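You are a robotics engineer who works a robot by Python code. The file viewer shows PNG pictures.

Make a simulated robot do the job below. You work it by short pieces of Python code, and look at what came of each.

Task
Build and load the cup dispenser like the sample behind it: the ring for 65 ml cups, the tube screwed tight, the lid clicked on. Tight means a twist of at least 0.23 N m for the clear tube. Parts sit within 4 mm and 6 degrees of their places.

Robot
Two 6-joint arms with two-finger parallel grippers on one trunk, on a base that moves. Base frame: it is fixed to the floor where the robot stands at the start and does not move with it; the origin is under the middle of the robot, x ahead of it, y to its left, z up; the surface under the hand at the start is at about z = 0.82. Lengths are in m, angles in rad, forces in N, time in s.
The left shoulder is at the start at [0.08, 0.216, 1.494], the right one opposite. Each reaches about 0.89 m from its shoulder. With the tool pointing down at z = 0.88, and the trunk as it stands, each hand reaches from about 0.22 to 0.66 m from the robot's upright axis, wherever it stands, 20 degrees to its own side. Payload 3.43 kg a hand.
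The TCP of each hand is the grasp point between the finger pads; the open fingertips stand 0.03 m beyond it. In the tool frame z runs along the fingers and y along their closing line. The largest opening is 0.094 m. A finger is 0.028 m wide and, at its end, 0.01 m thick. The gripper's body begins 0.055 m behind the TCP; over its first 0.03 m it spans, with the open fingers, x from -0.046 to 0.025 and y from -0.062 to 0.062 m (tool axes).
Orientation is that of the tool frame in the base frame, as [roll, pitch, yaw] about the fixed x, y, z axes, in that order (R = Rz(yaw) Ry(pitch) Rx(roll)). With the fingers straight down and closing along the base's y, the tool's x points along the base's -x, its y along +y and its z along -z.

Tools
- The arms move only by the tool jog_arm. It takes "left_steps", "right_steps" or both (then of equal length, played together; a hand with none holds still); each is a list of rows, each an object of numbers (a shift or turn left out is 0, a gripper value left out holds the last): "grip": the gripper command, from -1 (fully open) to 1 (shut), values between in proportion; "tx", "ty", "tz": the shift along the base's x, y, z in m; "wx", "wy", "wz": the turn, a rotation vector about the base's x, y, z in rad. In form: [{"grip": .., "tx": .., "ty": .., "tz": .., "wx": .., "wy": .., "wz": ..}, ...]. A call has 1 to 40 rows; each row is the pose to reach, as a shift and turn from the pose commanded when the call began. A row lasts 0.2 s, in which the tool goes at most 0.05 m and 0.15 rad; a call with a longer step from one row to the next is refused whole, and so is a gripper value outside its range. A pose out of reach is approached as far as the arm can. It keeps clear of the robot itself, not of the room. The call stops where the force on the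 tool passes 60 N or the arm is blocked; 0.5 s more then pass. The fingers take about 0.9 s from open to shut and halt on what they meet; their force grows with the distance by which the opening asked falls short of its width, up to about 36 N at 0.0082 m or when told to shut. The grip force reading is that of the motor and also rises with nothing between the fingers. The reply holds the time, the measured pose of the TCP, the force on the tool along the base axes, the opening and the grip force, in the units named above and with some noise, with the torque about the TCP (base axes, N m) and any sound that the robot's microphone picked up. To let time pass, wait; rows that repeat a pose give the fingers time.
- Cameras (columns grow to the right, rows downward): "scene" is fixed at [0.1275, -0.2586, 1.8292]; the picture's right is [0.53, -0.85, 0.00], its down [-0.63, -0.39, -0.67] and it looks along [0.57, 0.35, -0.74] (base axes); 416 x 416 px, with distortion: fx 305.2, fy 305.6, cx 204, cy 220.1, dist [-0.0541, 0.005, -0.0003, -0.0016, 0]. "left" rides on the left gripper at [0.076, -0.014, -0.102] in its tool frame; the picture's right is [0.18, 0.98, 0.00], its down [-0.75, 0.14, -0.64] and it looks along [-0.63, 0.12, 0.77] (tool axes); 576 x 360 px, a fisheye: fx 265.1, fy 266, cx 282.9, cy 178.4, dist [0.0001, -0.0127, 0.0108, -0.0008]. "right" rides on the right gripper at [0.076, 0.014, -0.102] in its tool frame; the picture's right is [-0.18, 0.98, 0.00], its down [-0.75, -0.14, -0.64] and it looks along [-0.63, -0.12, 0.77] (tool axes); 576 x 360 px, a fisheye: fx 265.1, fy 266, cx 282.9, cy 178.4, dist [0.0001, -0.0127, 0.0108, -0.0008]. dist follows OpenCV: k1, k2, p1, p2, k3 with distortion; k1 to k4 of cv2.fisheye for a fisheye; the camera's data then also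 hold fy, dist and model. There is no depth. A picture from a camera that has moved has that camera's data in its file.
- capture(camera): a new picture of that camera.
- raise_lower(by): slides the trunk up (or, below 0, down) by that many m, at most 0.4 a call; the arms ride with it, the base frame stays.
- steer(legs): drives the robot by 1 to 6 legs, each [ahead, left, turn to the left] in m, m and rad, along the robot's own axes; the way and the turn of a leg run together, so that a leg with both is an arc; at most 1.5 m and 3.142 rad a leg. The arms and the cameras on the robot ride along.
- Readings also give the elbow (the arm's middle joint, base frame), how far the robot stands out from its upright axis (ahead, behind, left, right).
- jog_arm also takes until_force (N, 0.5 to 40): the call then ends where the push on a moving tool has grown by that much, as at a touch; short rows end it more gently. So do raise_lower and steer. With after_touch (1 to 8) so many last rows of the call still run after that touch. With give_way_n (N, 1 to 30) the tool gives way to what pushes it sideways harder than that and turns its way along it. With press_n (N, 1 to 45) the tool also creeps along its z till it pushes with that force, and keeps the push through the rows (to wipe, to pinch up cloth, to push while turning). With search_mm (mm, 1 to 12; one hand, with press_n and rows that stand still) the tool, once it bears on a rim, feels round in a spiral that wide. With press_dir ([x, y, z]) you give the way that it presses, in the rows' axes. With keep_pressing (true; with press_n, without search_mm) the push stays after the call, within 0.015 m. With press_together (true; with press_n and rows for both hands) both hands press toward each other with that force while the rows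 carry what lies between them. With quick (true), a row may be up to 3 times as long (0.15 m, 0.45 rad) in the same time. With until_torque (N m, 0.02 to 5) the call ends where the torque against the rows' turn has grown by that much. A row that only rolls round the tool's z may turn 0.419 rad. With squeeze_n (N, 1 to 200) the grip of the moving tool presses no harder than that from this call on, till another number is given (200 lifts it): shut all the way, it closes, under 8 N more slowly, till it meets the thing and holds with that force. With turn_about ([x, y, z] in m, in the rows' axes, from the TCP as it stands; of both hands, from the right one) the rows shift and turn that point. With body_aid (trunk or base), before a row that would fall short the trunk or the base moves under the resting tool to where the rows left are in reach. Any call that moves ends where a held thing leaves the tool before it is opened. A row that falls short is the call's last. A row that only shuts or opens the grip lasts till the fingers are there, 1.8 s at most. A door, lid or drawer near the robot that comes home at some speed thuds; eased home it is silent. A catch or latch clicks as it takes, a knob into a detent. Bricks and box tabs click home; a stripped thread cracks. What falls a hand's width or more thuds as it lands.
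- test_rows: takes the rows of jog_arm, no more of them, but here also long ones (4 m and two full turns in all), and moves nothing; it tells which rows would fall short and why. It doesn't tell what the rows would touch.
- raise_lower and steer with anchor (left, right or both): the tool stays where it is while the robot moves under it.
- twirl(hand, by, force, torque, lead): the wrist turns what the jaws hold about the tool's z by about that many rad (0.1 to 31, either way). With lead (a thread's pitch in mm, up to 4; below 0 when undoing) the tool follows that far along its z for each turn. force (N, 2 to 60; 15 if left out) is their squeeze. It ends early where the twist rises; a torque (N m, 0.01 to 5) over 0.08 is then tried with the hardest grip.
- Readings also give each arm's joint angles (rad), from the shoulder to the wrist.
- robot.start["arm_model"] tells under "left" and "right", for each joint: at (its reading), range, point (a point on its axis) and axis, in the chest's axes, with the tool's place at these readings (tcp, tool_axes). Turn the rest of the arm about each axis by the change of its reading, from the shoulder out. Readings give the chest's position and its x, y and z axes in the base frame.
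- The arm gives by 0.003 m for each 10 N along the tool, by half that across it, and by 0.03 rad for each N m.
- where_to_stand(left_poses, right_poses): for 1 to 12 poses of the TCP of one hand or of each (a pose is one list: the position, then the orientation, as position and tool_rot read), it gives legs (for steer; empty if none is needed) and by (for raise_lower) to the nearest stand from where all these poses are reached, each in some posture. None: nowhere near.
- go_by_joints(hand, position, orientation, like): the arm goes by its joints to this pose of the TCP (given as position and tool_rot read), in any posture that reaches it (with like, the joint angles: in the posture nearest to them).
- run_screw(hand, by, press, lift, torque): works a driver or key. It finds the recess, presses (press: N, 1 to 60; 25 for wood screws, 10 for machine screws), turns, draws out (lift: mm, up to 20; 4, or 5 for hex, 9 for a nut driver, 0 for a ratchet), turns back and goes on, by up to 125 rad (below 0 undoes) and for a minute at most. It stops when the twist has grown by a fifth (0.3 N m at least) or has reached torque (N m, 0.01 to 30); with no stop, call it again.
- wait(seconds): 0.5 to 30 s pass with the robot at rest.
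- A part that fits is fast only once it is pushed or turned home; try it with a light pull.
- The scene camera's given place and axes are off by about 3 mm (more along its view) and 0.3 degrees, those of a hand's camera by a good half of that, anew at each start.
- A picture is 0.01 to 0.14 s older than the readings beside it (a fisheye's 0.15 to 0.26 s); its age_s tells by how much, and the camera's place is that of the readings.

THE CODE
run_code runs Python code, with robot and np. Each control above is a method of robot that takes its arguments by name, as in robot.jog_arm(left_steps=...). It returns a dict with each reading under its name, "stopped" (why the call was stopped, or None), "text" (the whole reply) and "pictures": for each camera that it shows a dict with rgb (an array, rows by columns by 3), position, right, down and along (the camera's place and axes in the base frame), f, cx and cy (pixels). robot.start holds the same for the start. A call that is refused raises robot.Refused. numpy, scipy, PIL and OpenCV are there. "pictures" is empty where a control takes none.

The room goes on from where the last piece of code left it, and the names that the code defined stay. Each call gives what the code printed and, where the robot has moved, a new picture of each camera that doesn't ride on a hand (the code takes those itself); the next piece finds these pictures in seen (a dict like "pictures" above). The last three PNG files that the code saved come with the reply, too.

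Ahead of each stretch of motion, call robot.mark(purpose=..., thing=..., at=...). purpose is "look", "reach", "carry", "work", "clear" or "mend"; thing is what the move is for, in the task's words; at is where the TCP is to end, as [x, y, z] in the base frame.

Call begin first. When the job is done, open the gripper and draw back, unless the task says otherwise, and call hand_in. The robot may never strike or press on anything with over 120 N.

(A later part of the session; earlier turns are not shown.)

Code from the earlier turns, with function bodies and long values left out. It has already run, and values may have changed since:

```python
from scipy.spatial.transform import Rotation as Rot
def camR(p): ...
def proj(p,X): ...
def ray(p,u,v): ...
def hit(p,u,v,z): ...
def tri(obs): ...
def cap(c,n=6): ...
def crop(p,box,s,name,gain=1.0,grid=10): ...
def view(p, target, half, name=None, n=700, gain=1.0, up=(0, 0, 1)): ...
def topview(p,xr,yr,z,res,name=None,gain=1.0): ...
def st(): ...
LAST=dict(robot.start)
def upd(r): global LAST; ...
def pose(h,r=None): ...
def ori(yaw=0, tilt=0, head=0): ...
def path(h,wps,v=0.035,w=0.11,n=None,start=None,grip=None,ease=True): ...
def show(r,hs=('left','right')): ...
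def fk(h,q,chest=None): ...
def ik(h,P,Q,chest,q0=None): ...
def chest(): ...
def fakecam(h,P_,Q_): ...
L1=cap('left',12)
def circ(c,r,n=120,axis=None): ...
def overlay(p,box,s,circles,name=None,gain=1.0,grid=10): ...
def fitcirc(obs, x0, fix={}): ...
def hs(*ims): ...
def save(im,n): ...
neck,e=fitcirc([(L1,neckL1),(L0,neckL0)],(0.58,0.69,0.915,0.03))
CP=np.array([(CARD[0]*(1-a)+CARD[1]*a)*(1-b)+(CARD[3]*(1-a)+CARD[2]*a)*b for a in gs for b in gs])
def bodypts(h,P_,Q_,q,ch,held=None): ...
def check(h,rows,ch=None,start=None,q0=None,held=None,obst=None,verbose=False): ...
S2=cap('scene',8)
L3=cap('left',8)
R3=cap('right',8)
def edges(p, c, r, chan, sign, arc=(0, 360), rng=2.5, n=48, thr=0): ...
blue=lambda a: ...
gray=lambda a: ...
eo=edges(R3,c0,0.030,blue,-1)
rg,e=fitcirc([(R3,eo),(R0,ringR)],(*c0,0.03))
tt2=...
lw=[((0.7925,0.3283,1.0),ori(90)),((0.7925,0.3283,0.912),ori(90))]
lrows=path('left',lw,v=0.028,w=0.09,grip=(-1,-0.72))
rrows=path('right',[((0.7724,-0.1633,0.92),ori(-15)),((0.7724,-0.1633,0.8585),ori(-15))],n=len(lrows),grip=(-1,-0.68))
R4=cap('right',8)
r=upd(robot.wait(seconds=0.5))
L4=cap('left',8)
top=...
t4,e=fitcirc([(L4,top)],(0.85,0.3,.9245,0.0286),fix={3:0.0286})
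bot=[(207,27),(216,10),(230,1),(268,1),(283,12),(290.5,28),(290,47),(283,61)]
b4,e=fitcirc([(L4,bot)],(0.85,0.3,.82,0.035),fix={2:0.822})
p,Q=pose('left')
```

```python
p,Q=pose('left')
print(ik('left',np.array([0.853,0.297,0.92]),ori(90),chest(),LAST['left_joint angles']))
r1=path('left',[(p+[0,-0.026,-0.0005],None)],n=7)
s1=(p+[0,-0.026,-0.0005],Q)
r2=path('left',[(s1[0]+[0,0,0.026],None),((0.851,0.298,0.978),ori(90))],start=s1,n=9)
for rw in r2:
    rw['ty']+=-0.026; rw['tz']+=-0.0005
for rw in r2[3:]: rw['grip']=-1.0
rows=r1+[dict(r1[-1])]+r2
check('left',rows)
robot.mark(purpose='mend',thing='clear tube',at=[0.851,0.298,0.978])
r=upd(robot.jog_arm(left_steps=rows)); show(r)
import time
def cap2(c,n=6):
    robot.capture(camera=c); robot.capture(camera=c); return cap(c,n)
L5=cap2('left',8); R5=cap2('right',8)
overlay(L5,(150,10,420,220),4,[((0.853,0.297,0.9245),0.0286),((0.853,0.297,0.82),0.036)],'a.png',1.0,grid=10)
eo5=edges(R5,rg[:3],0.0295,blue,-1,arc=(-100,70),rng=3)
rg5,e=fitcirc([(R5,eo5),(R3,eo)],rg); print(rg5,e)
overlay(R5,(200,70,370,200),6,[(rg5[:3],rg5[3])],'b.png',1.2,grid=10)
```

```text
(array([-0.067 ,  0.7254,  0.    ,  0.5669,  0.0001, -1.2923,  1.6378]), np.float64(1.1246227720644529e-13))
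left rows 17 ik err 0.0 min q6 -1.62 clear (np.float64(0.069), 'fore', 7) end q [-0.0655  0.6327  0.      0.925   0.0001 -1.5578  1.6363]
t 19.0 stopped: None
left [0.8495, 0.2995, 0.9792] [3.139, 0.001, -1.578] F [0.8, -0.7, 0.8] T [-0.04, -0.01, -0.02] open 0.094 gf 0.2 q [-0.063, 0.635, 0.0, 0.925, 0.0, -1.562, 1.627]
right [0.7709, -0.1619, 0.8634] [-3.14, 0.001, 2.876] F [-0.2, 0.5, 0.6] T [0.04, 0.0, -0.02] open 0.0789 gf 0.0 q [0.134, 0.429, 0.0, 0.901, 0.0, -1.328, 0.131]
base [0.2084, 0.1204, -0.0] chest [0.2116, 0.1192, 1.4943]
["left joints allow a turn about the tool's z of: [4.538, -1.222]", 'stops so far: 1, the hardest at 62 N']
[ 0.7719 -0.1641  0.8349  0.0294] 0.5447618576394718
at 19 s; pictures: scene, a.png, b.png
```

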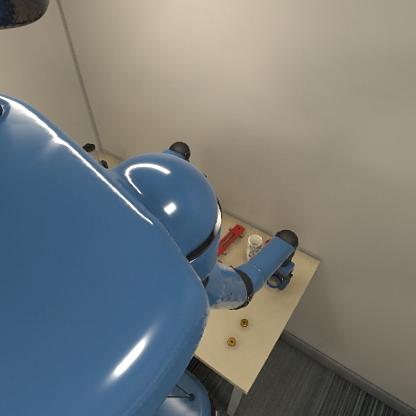

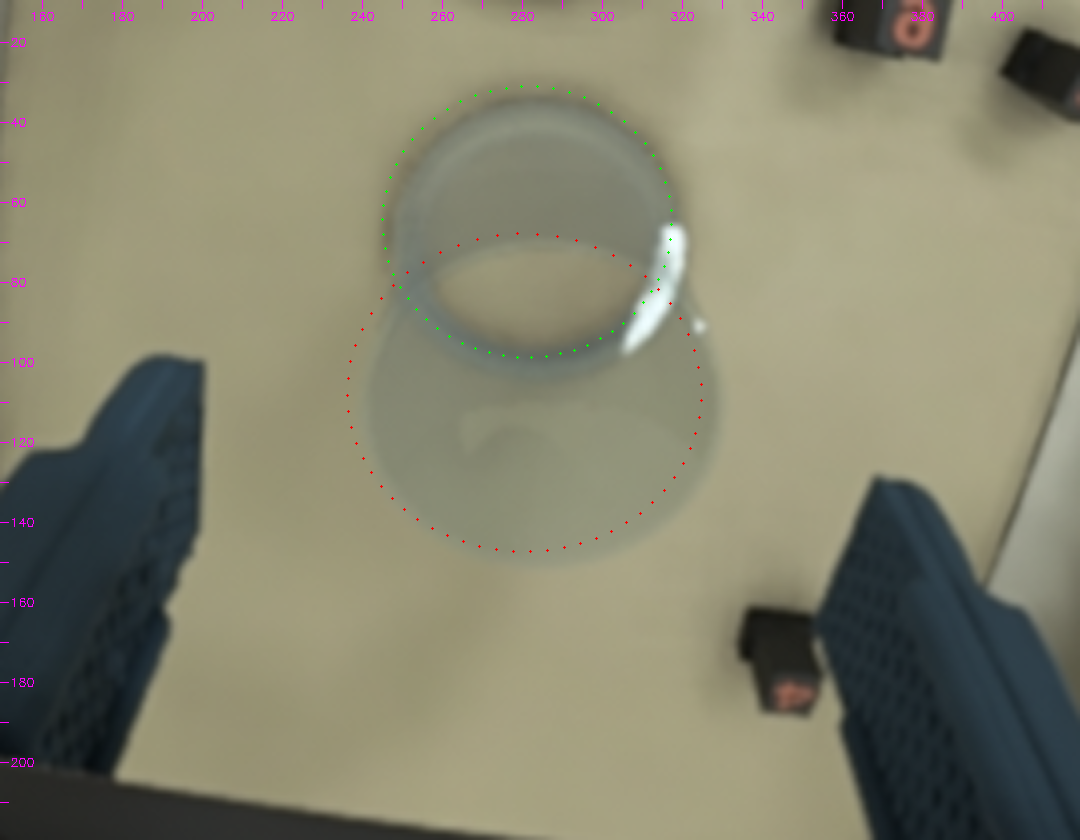

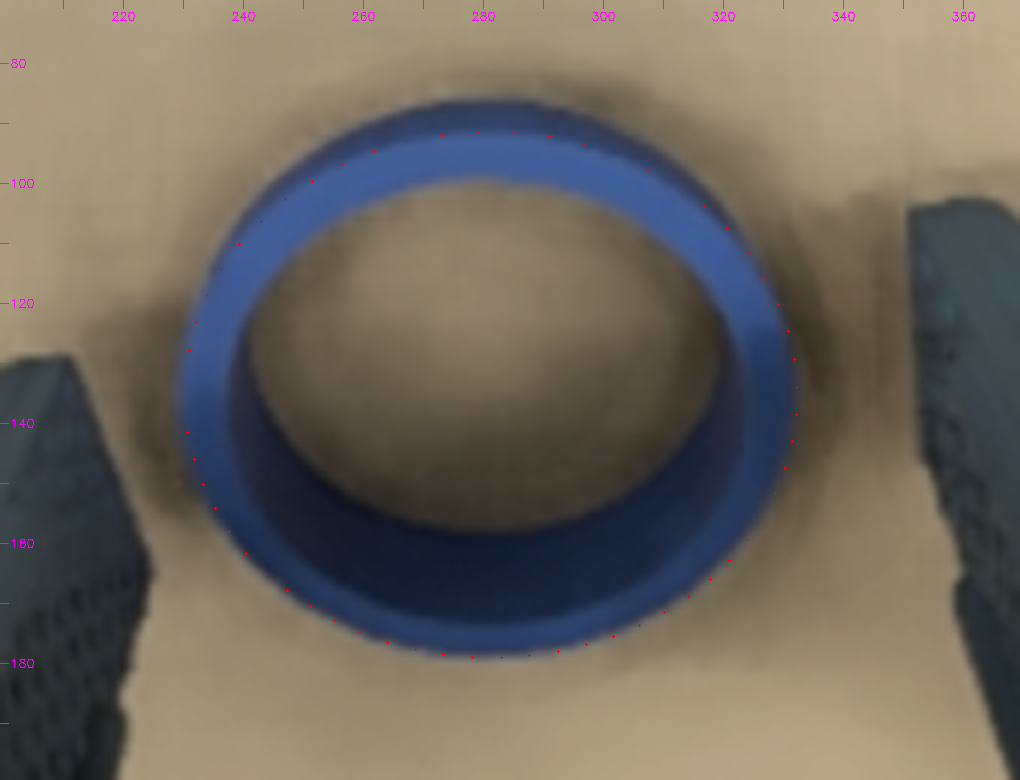

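```python
bl=lambda a:a[...,2]-0.5*(a[...,0]+a[...,1])
c=np.array([0.8505,0.299,0.9245])
et=edges(L5,c,0.0286,bl,-1,arc=(-10,190),rng=3)
t5,e=fitcirc([(L5,et)],(*c,0.0286),fix={2:0.9245}); print(t5,e)
ibR,e=fitcirc([(R5,[(243,135),(252,148.5),(265,156),(280,158.2),(296,156),(310,148),(319,135)])],(*rg5[:2],0.82,0.0245),fix={0:rg5[0],1:rg5[1]}); print('ring inner bottom',ibR,e)
obR,e=fitcirc([(R5,[(252,94),(265,88),(280,85.7),(296,88),(310,95)])],(*rg5[:2],ibR[2],0.027),fix={0:rg5[0],1:rg5[1],2:ibR[2]}); print('ring outer bottom',obR,e)
lrows=path('left',[((t5[0],t5[1],0.958),ori(90)),((t5[0],t5[1],0.917),ori(90))],n=10)
rrows=path('right',[((0.772,-0.164,0.858),ori(-15))],n=10)
check('left',lrows)
robot.mark(purpose='reach',thing='clear tube (left hand) and blue ring (right hand)',at=[t5[0],t5[1],0.917])
r=upd(robot.jog_arm(left_steps=lrows,right_steps=rrows,until_force=6)); show(r)
L6=cap2('left',6); R6=cap2('right',6)
overlay(L6,(150,40,420,250),4,[(t5[:3],t5[3]),((*t5[:2],0.82),0.036)],'a.png',1.0,grid=10)
overlay(R6,(200,70,370,200),6,[(rg5[:3],rg5[3])],'b.png',1.2,grid=10)
```

```text
[0.8496 0.299  0.9245 0.0297] 0.388732812325185
ring inner bottom [ 0.7719 -0.1641  0.8184  0.0253] 0.4402288753941467
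ring outer bottom [ 0.7719 -0.1641  0.8184  0.0269] 0.5900657415059273
left rows 10 ik err 0.0 min q6 -1.56 clear (np.float64(0.096), 'fore', 8) end q [-0.0639  0.7067  0.      0.5922  0.0001 -1.299   1.6346]
t 22.4 stopped: None
left [0.8509, 0.2989, 0.9176] [3.137, 0.0, -1.568] F [-0.6, 0.0, 0.3] T [-0.02, -0.01, 0.0] open 0.094 gf 0.0 q [-0.063, 0.726, 0.0, 0.559, 0.0, -1.286, 1.635]
right [0.7714, -0.1645, 0.8576] [-3.14, 0.001, 2.876] F [0.2, 0.5, 0.6] T [0.01, -0.01, -0.02] open 0.0789 gf 0.1 q [0.14, 0.443, 0.0, 0.86, 0.0, -1.302, 0.127]
base [0.2084, 0.1204, -0.0] chest [0.2115, 0.1193, 1.4943]
["left joints allow a turn about the tool's z of: [4.538, -1.222]", "right joints allow a turn about the tool's z of: [2.793, -3.142]", 'stops so far: 1, the hardest at 62 N']
at 22 s; pictures: scene, a.png, b.png
```

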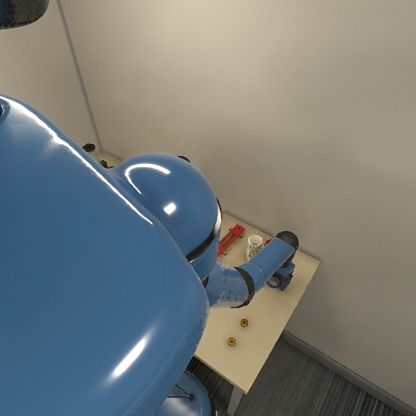

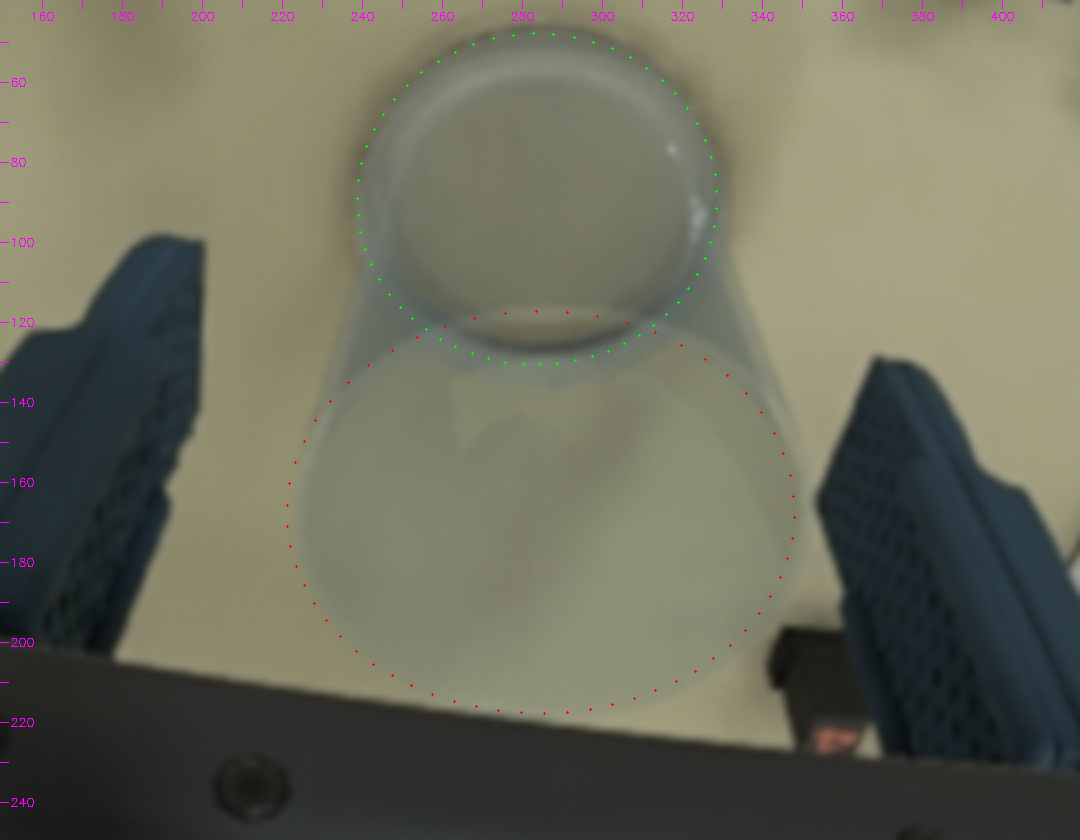

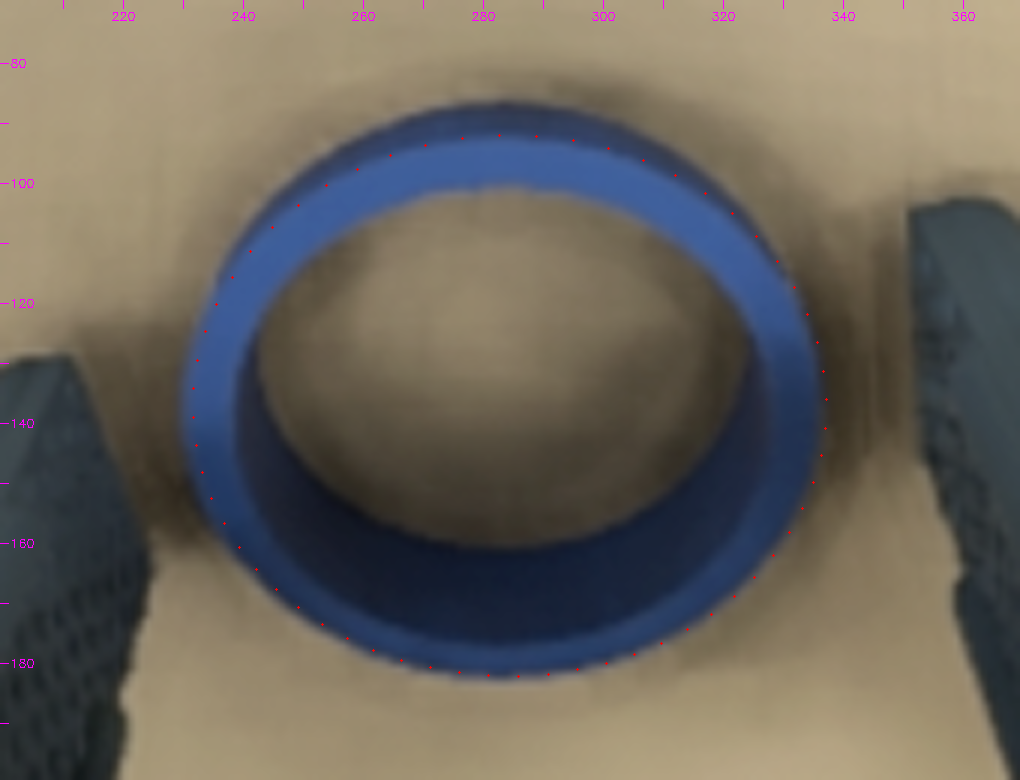

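```python
robot.mark(purpose='reach',thing='clear tube (left hand) and blue ring (right hand)',at=[0.849,0.299,0.917])
r=upd(robot.jog_arm(left_steps=[dict(tx=-0.002,grip=1.0)]+[dict(tx=-0.002,grip=1.0)]*5,right_steps=[dict(grip=1.0)]*6,squeeze_n=20)); show(r)
L7=cap2('left',8); R7=cap2('right',8)
pl,Ql=pose('left'); pr,Qr=pose('right')
overlay(L7,(150,40,420,250),4,[((*pl[:2],0.9245),0.0297),((*pl[:2],0.82),0.036)],'a.png',1.0,grid=10)
overlay(R7,(200,70,370,200),6,[((*pr[:2],0.835),0.0295)],'b.png',1.2,grid=10)
```

```text
t 24.1 stopped: None
left [0.8479, 0.2978, 0.9158] [3.135, 0.0, -1.568] F [0.3, -1.5, -0.1] T [-0.02, 0.02, -0.01] open 0.0601 gf 3.1 q [-0.065, 0.712, 0.0, 0.579, 0.0, -1.297, 1.637]
right [0.771, -0.1638, 0.8585] [-3.14, -0.001, 2.876] F [-0.6, 0.0, 1.4] T [0.0, 0.02, 0.02] open 0.058 gf 17.0 q [0.138, 0.442, 0.0, 0.864, 0.0, -1.306, 0.127]
base [0.2084, 0.1204, -0.0] chest [0.2113, 0.1193, 1.4943]
["left joints allow a turn about the tool's z of: [4.538, -1.222]", "right joints allow a turn about the tool's z of: [2.793, -3.142]", 'stops so far: 1, the hardest at 62 N']
at 24 s; pictures: scene, a.png, b.png
```

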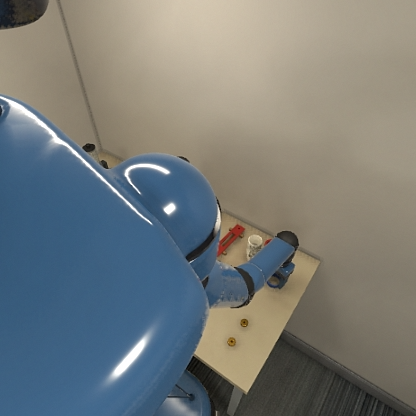

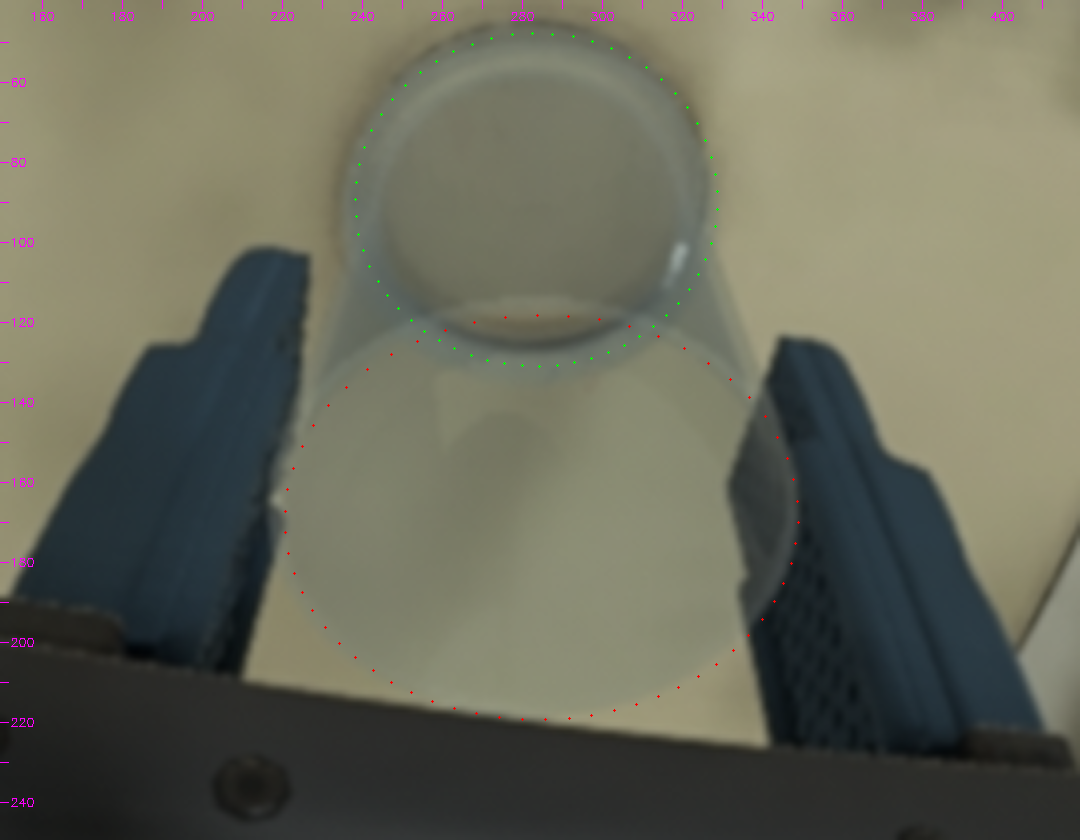

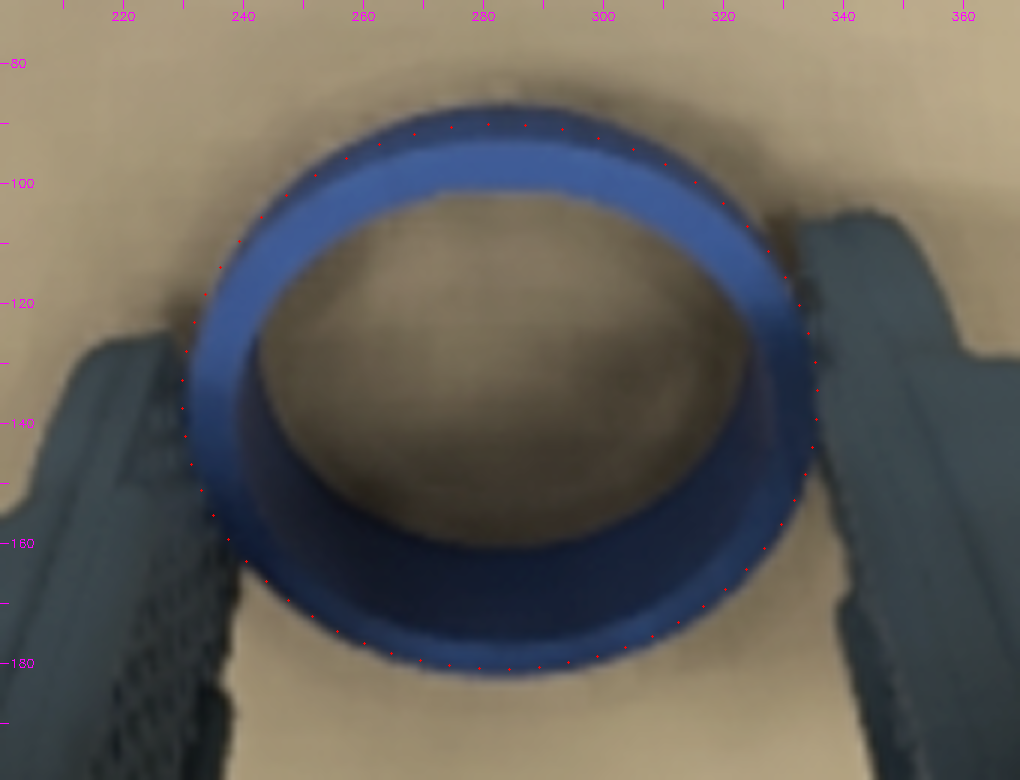

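```python
print('table corner',tri([(S2,9,212),(L1,543,114)]), hit(L1,543,114,.82), hit(L1,430,193,.82))
def cylpts(c,r,z0,z1): return np.vstack([circ((c[0],c[1],z),r,16) for z in np.linspace(z0,z1,6)])
H=np.array([0.591,0.6985])
WALL=np.array([(x,1.015-0.035*(x-0.46),z) for x in np.arange(-0.2,1.0,0.02) for z in np.arange(0.82,1.6,0.03)])
BACK=np.array([(0.985+0.06*y,y,z) for y in np.arange(-0.4,1.0,0.02) for z in np.arange(0.82,1.6,0.03)])
SAMPLE=cylpts((0.85,0.815),0.04,0.85,1.04); CUPS=cylpts((0.818,-0.05),0.027,0.82,0.945)
STAND=np.vstack([cylpts(H,0.04,0.895,0.913),cylpts((0.655,0.694),0.018,0.82,0.905)])
OB=np.vstack([CP,WALL,BACK,SAMPLE,CUPS,STAND])
def twist(b,leg,s):
    a,l,t=np.array(leg)*s
    if abs(t)<1e-6: d=np.array([a,l])
    else: d=np.array([[np.sin(t),-(1-np.cos(t))],[1-np.cos(t),np.sin(t)]])@[a,l]/t
    c,sn=np.cos(b[2]),np.sin(b[2]); return np.array([b[0]+c*d[0]-sn*d[1],b[1]+sn*d[0]+c*d[1],b[2]+t])
def legto(b,g):
    t=g[2]-b[2]; c,sn=np.cos(b[2]),np.sin(b[2]); d=np.array([[c,sn],[-sn,c]])@(np.array(g[:2])-b[:2])
    if abs(t)>1e-6: d=np.linalg.solve(np.array([[np.sin(t),-(1-np.cos(t))],[1-np.cos(t),np.sin(t)]])/t,d)
    return [float(d[0]),float(d[1]),float(t)]
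def drivecheck(h,q,b,leg,z=1.4943,held=None,obst=None):
    worst=(9,)
    for s in np.linspace(0,1,21):
        bb=twist(b,leg,s); ch=[bb[0]+.002,bb[1],z,bb[2]]; P_,R_,_=fk(h,q,ch); Q_=Rot.from_matrix(R_)
        d=min((np.linalg.norm((OB if obst is None else obst)-c,axis=1).min()-r,nm) for c,r,nm in bodypts(h,P_,Q_,q,ch,held))
        if d[0]<worst[0]: worst=(round(d[0],3),d[1],round(s,2))
    print(h,'drive clear',worst,'end',P_)
b=np.array(LAST['robot x, y, heading']); B=np.array([0.07,0.49,np.radians(20)]); leg=legto(b,B); print(leg)
pl,Ql=pose('left'); pr,Qr=pose('right')
lw=[(pl+[0,0,0.05],Ql),((0.862,0.29,1.06),ori(148))]
rw_=[(pr+[0,0,0.07],Qr),((0.76,-0.14,1.03),ori(-10,4)),((0.755,0.09,1.135),ori(5,16,20))]
rrows=path('right',rw_,v=0.032); lrows=path('left',lw,n=len(rrows))
ql=check('left',lrows,held=(0.09,0.036),obst=OB); qr=check('right',rrows,held=(0.03,0.03),obst=OB)
drivecheck('left',ql,b,leg,held=(0.09,0.036)); drivecheck('right',qr,b,leg,held=(0.03,0.03))
print(robot.test_rows(left_steps=lrows,right_steps=rrows)['text'])
chB=[B[0],B[1],1.4943,B[2]]
for h,z,yaw,q0 in[('right',0.935,25,qr),('right',1.0,25,qr),('left',0.99,165,ql),('left',1.06,165,ql),('right',1.13,25,qr)]:
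    print(h,z,ik(h,np.array([*H,z]),ori(yaw),chB,q0))
```

```text
table corner (array([0.4551, 0.997 , 0.838 ]), [array([-0.5,  0.2]), array([-1.6,  0.5])]) [0.4623 1.0301 0.82  ] [0.7274 1.0185 0.82  ]
[-0.07248446698247028, 0.3899948267604077, 0.3490658503988659]
left rows 18 ik err 0.0 min q6 -1.79 clear (np.float64(0.036), 'cam', 17) end q [-0.0784  0.6717  0.      1.1124  0.0001 -1.7842  2.6615]
right rows 18 ik err 0.0 min q6 -1.99 clear (np.float64(0.03), 'finger', 5) end q [-0.3863  0.3757  0.      1.839  -0.0108 -1.9357  0.2937]
left drive clear (np.float64(0.037), 'cam', np.float64(0.0)) end [0.6251 0.873  1.06  ]
right drive clear (np.float64(0.028), 'held', np.float64(0.85)) end [0.5929 0.6484 1.135 ]
every row is in reach
right 0.935 (array([-0.4518,  0.5531,  0.    ,  0.9267,  0.0001, -1.4799,  0.3645]), np.float64(7.638809805304022e-13))
right 1.0 (array([-0.4518,  0.5299,  0.    ,  1.1706,  0.0001, -1.7006,  0.3645]), np.float64(1.036047964450595e-10))
left 0.99 (array([-0.39  ,  0.4811,  0.    ,  1.2201,  0.0001, -1.7013,  2.9208]), np.float64(1.861843622802116e-07))
left 1.06 (array([-0.39  ,  0.5063,  0.    ,  1.3994,  0.0001, -1.9058,  2.9208]), np.float64(1.1735525362835138e-08))
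right 1.13 (array([-0.4518,  0.5932,  0.    ,  1.4547,  0.0001, -2.0071,  0.3645]), np.float64(0.012325220517386418))
at 24 s; pictures: scene
```

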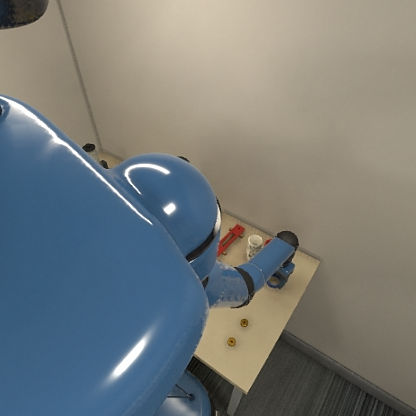

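```python
lw=[(pl+[0,0,0.05],Ql),((0.845,0.295,1.06),ori(146))]
rw_=[(pr+[0,0,0.07],Qr),((0.758,-0.145,1.03),ori(-10,5)),((0.755,0.09,1.14),ori(5,18,20))]
rrows=path('right',rw_,v=0.032); lrows=path('left',lw,n=len(rrows))
ql=check('left',lrows,held=(0.09,0.036),obst=OB); qr=check('right',rrows,held=(0.03,0.03),obst=OB)
drivecheck('left',ql,b,leg,held=(0.09,0.036)); drivecheck('right',qr,b,leg,held=(0.03,0.03))
robot.mark(purpose='carry',thing='blue ring (right hand) and clear tube (left hand)',at=[0.591,0.6985,0.94])
r=upd(robot.jog_arm(left_steps=lrows,right_steps=rrows)); show(r)
L8=cap2('left',8); R8=cap2('right',8)
crop(L8,(0,0,576,360),2,'a.png',1.1,grid=20); crop(R8,(0,0,576,360),2,'b.png',1.1,grid=20)
```

```text
left rows 18 ik err 0.0 min q6 -1.83 clear (np.float64(0.054), 'cam', 17) end q [-0.0718  0.6135  0.      1.2159  0.0001 -1.8295  2.62  ]
right rows 18 ik err 0.0 min q6 -1.98 clear (np.float64(0.03), 'finger', 0) end q [-0.3869  0.3636  0.      1.8689 -0.0123 -1.9187  0.2936]
left drive clear (np.float64(0.035), 'held', np.float64(0.7)) end [0.6074 0.8718 1.06  ]
right drive clear (np.float64(0.034), 'held', np.float64(0.85)) end [0.5929 0.6484 1.14  ]
t 28.1 stopped: None
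left [0.8463, 0.2962, 1.06] [-3.136, -0.004, -0.592] F [0.7, 0.6, -0.1] T [-0.02, 0.0, -0.03] open 0.0591 gf 17.5 q [-0.07, 0.614, 0.0, 1.218, -0.003, -1.826, 2.618]
right [0.7561, 0.0894, 1.1379] [3.049, 0.305, -3.063] F [-0.1, 0.5, -0.9] T [-0.04, -0.01, -0.03] open 0.0579 gf 21.2 q [-0.382, 0.361, 0.0, 1.869, -0.002, -1.911, 0.29]
base [0.2084, 0.1204, -0.0] chest [0.2116, 0.1193, 1.4943]
["left joints allow a turn about the tool's z of: [5.585, -0.349]", "right joints allow a turn about the tool's z of: [2.618, -3.142]", 'stops so far: 1, the hardest at 62 N']
at 28 s; pictures: scene, a.png, b.png
```

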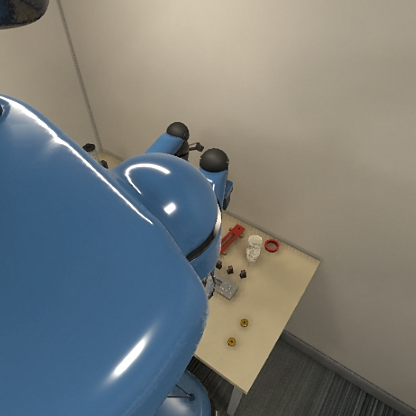

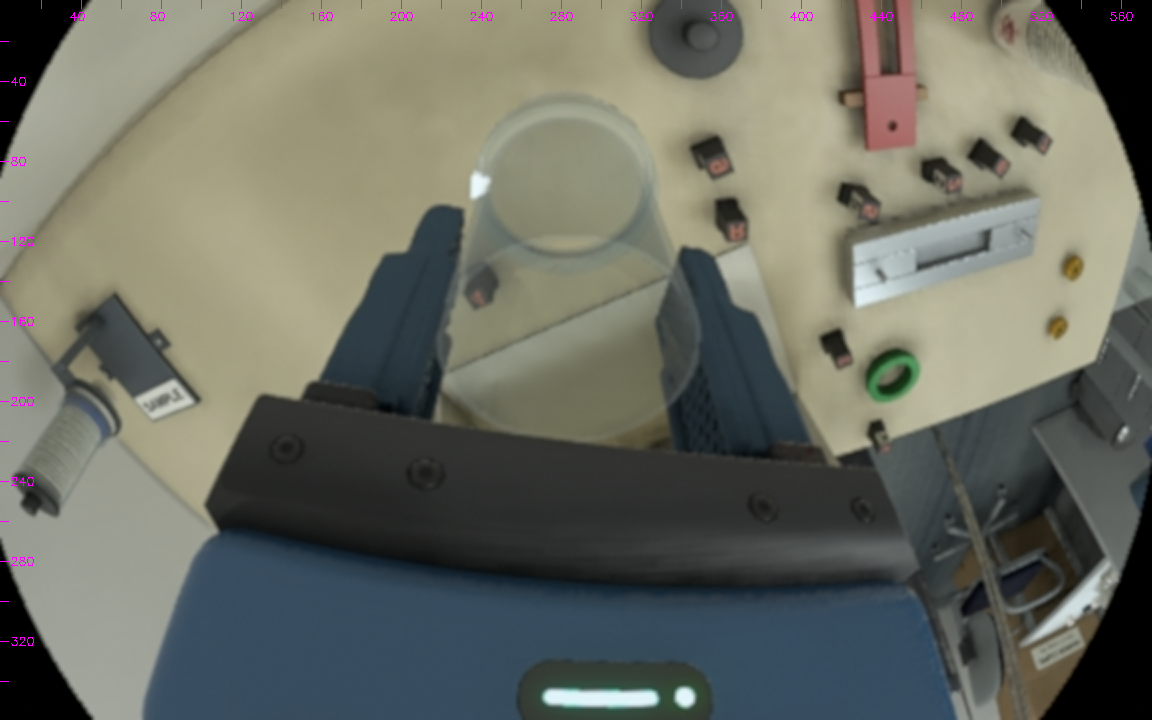

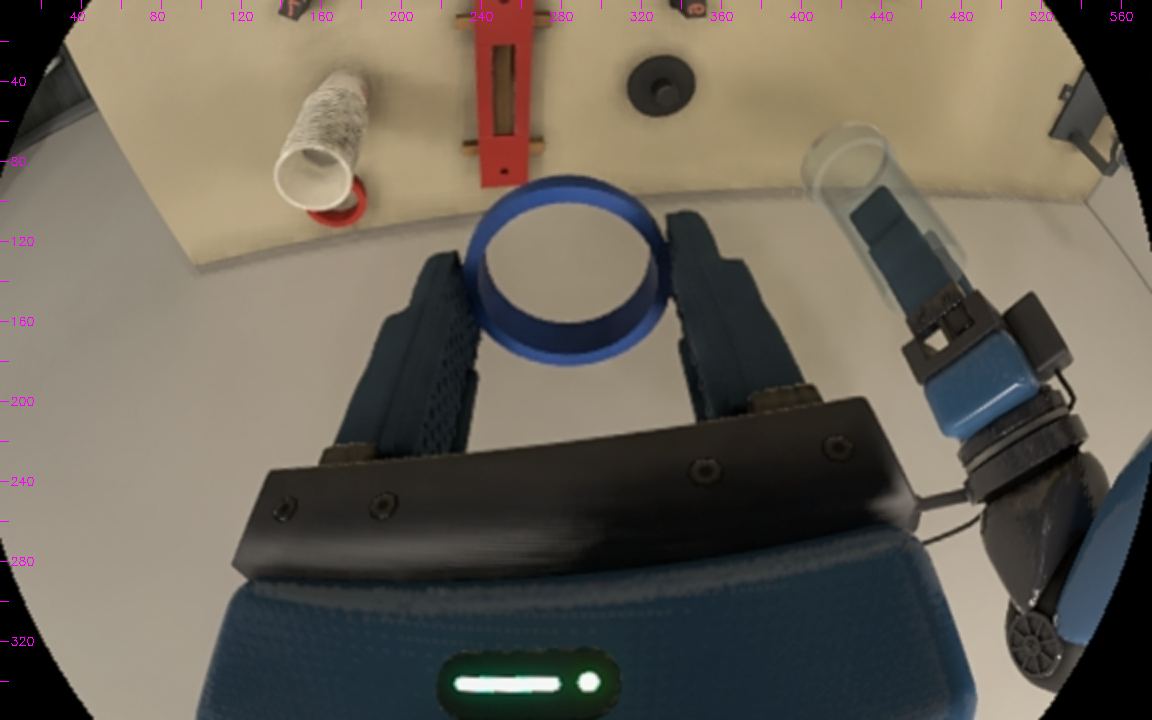

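```python
save(hs(view(L8,(0.85,0.815,0.94),0.13,n=800,gain=1.2),view(R8,pose('left')[0]+[0,0,-0.04],0.07,n=600)),'c.png')
print('sample lid',tri([(S2,88,147.3),(L8,21,246)]))
robot.mark(purpose='carry',thing='blue ring (right hand) and clear tube (left hand)',at=[0.591,0.6985,0.94])
r=upd(robot.steer(legs=[leg])); show(r)
L9=cap2('left',8); R9=cap2('right',8); S9=cap('scene',6)
overlay(L9,(0,0,576,360),2,[(neck[:3],neck[3])],'a.png',1.1,grid=20); overlay(R9,(0,0,576,360),2,[(neck[:3],neck[3])],'b.png',1.1,grid=20)
```

```text
sample lid (array([0.8441, 0.8149, 1.0177]), [array([0.1, 0.9]), array([-1.7,  0.8])])
t 31.6 stopped: None
left [0.6047, 0.879, 1.0591] [-3.137, -0.006, -0.238] F [0.0, 0.0, -0.5] T [-0.01, -0.02, -0.02] open 0.0591 gf 17.1 q [-0.07, 0.614, 0.0, 1.22, -0.003, -1.826, 2.618]
right [0.5915, 0.6541, 1.1374] [3.059, 0.31, -2.707] F [-0.5, 0.0, 0.0] T [0.01, 0.0, -0.03] open 0.0579 gf 20.5 q [-0.386, 0.361, 0.0, 1.868, -0.01, -1.909, 0.288]
base [0.0722, 0.4878, 0.357] chest [0.0707, 0.4926, 1.4935]
['stops so far: 1, the hardest at 62 N']
at 32 s; pictures: scene, c.png, a.png, b.png
```

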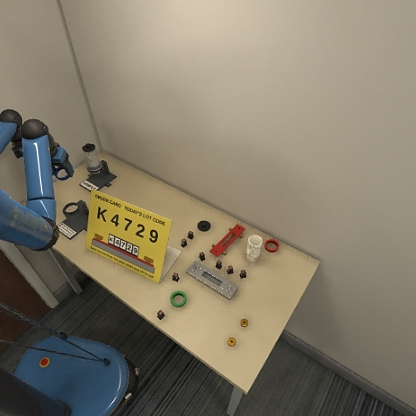

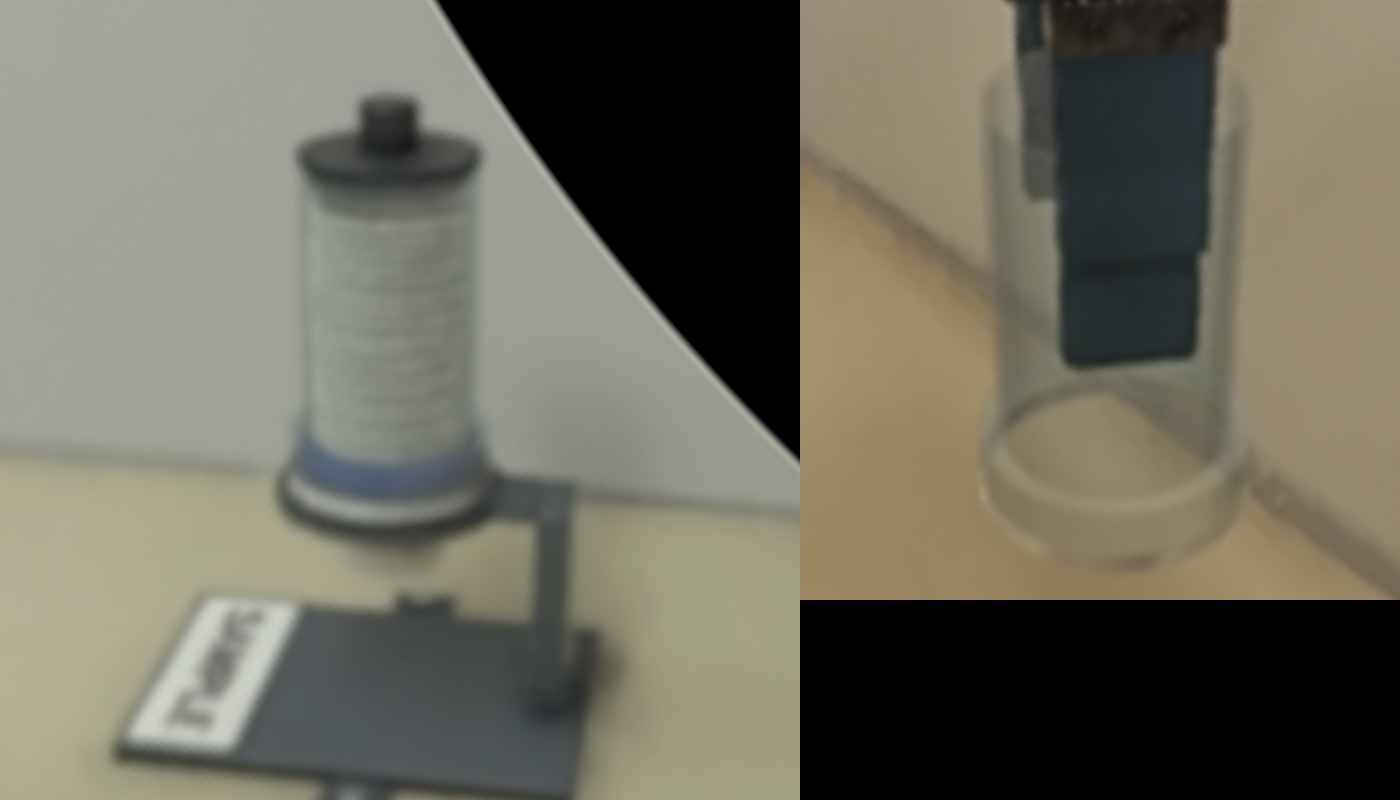

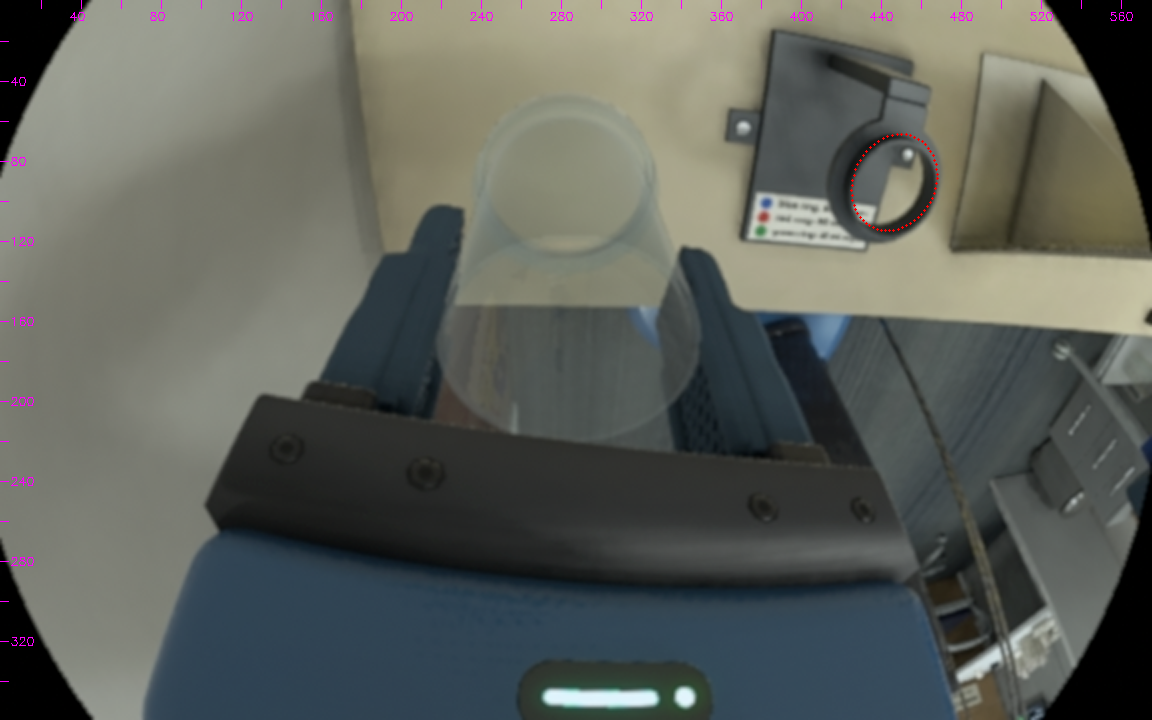

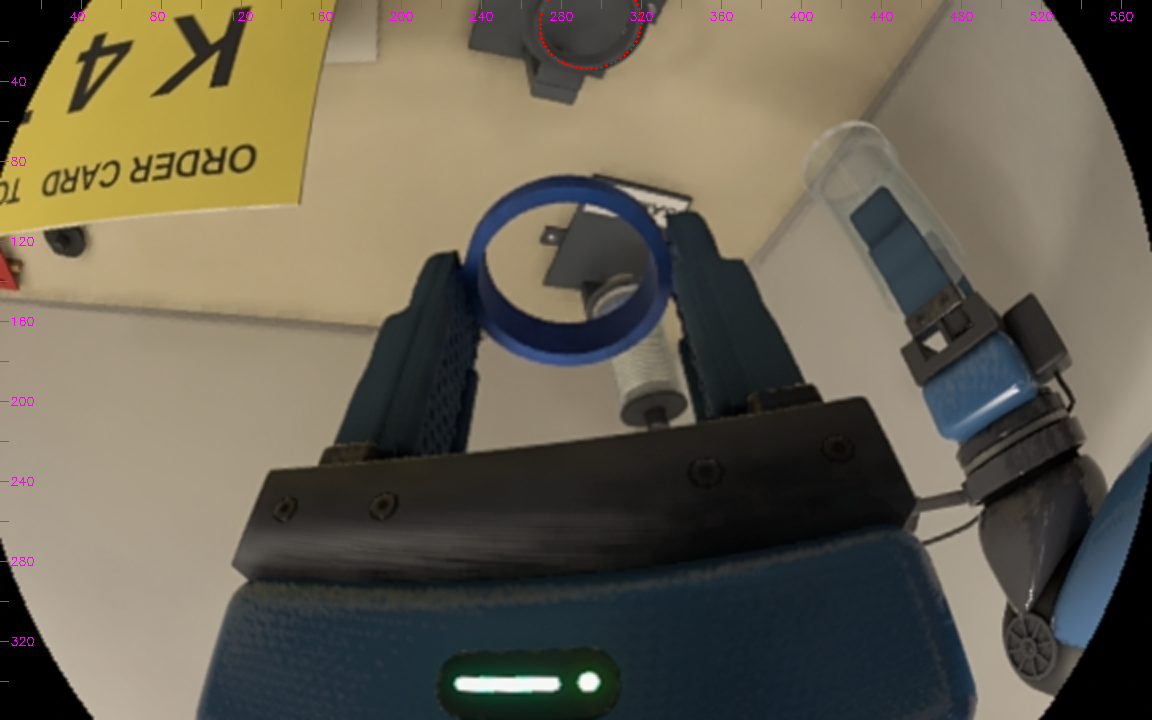

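```python
rrows=path('right',[((0.591,0.695,1.04),ori(25,3,40)),((0.591,0.6985,0.975),ori(25))],v=0.022,w=0.07)
check('right',rrows,held=(0.03,0.03),obst=np.vstack([CP,SAMPLE]))
robot.mark(purpose='carry',thing='blue ring',at=[0.591,0.6985,0.94])
r=upd(robot.jog_arm(right_steps=rrows)); show(r)
L10=cap2('left',8); R10=cap2('right',8)
overlay(L9,(405,50,480,130),12,[(neck[:3],neck[3])],'c.png',1.8,grid=10)
overlay(L10,(400,45,540,185),7,[(neck[:3],neck[3])],'a.png',1.6,grid=10); overlay(R10,(205,50,365,195),7,[(neck[:3],neck[3])],'b.png',1.6,grid=10)
```

```text
right rows 11 ik err 0.0 min q6 -1.9 clear (np.float64(0.052), 'finger', 2) end q [-0.4417  0.5172  0.      1.116   0.0001 -1.6334  0.3624]
t 34.2 stopped: None
left [0.6049, 0.8771, 1.0593] [-3.135, -0.003, -0.238] F [-0.4, 0.0, 0.1] T [-0.01, -0.04, 0.0] open 0.0591 gf 17.5 q [-0.07, 0.613, 0.0, 1.22, -0.003, -1.826, 2.618]
right [0.5911, 0.6966, 0.9763] [3.132, 0.002, -2.705] F [-0.4, 0.1, 0.0] T [0.02, 0.0, -0.01] open 0.0579 gf 20.8 q [-0.442, 0.513, 0.0, 1.124, 0.007, -1.634, 0.36]
base [0.0723, 0.4877, 0.357] chest [0.0713, 0.4901, 1.4946]
["right joints allow a turn about the tool's z of: [2.618, -3.316]", 'stops so far: 1, the hardest at 62 N']
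at 34 s; pictures: scene, c.png, a.png, b.png
```

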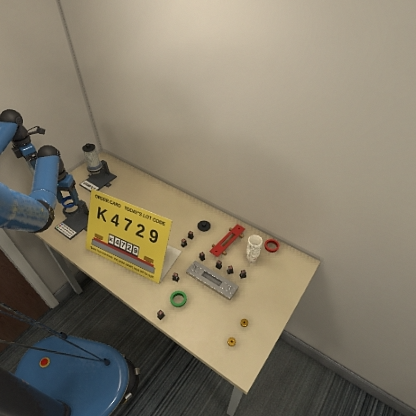

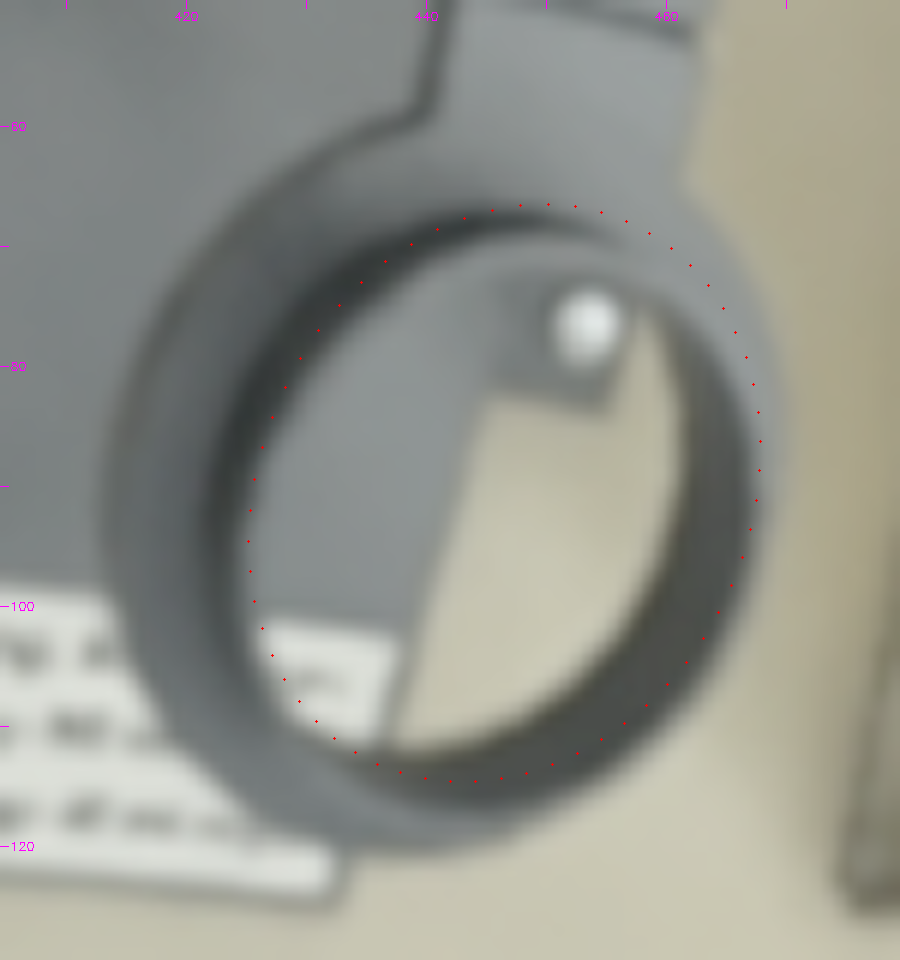

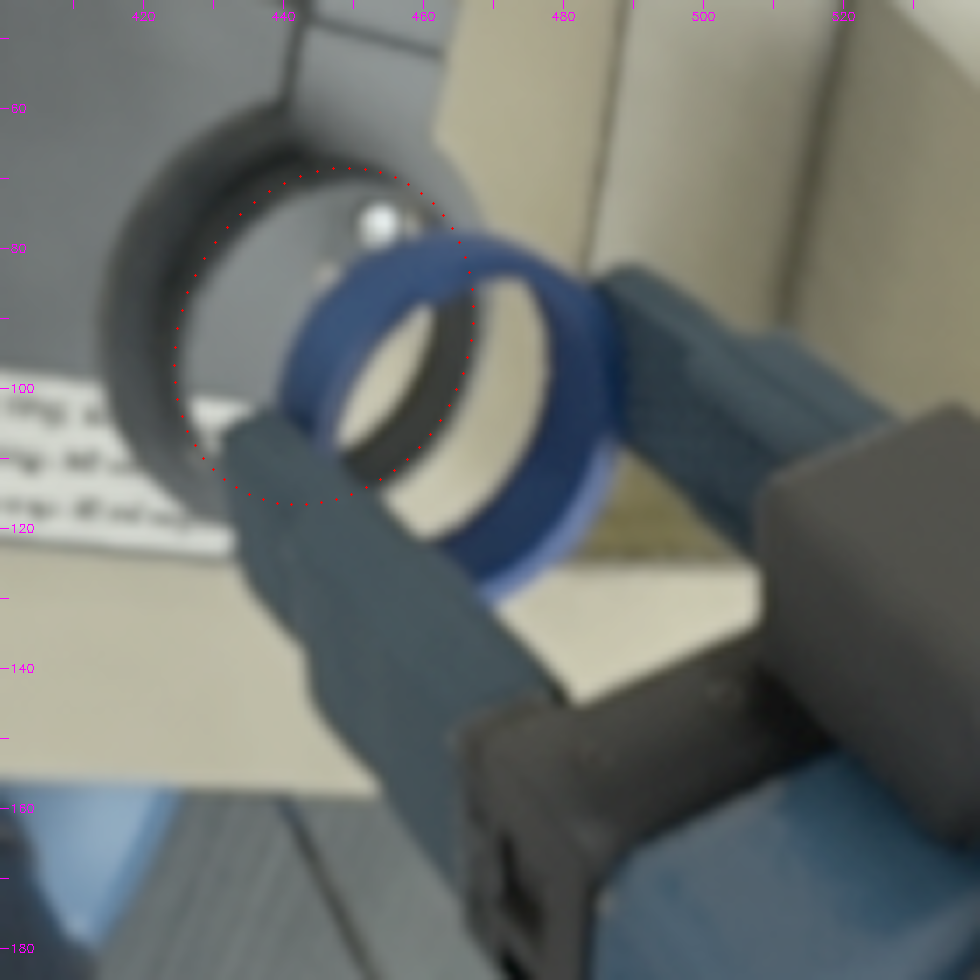

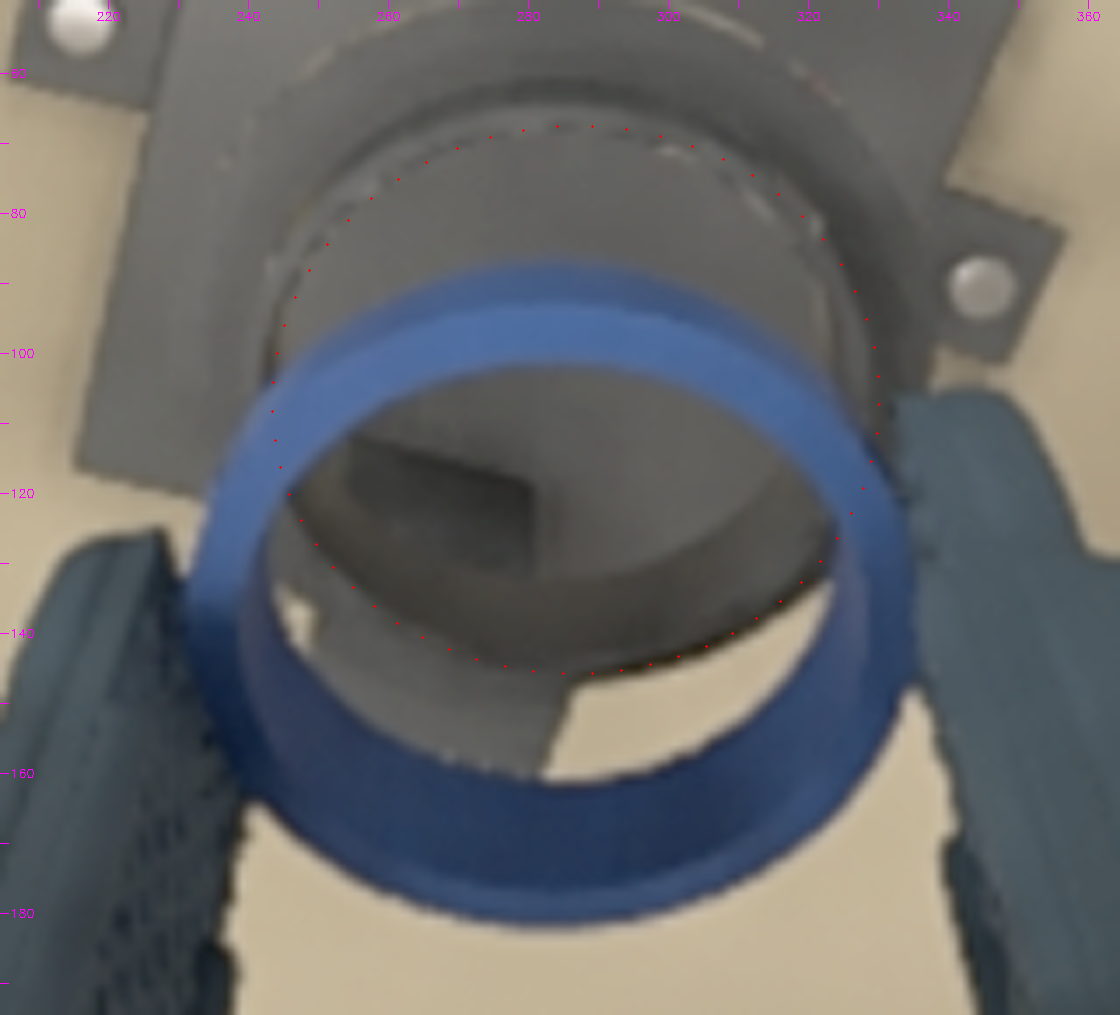

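```python
def stretch(p,lo,hi):
    q=dict(p); q['rgb']=((p['rgb'].astype(float)-lo)/(hi-lo)*255).clip(0,255).astype(np.uint8); return q
R10=cap('right',24); L10=cap('left',16)
crop(stretch(R10,5,75),(225,40,350,160),9,'a.png',1.0,grid=5)
crop(stretch(L10,0,130),(408,55,495,135),12,'b.png',1.2,grid=5)
```

```text
at 34 s; pictures: a.png, b.png
```

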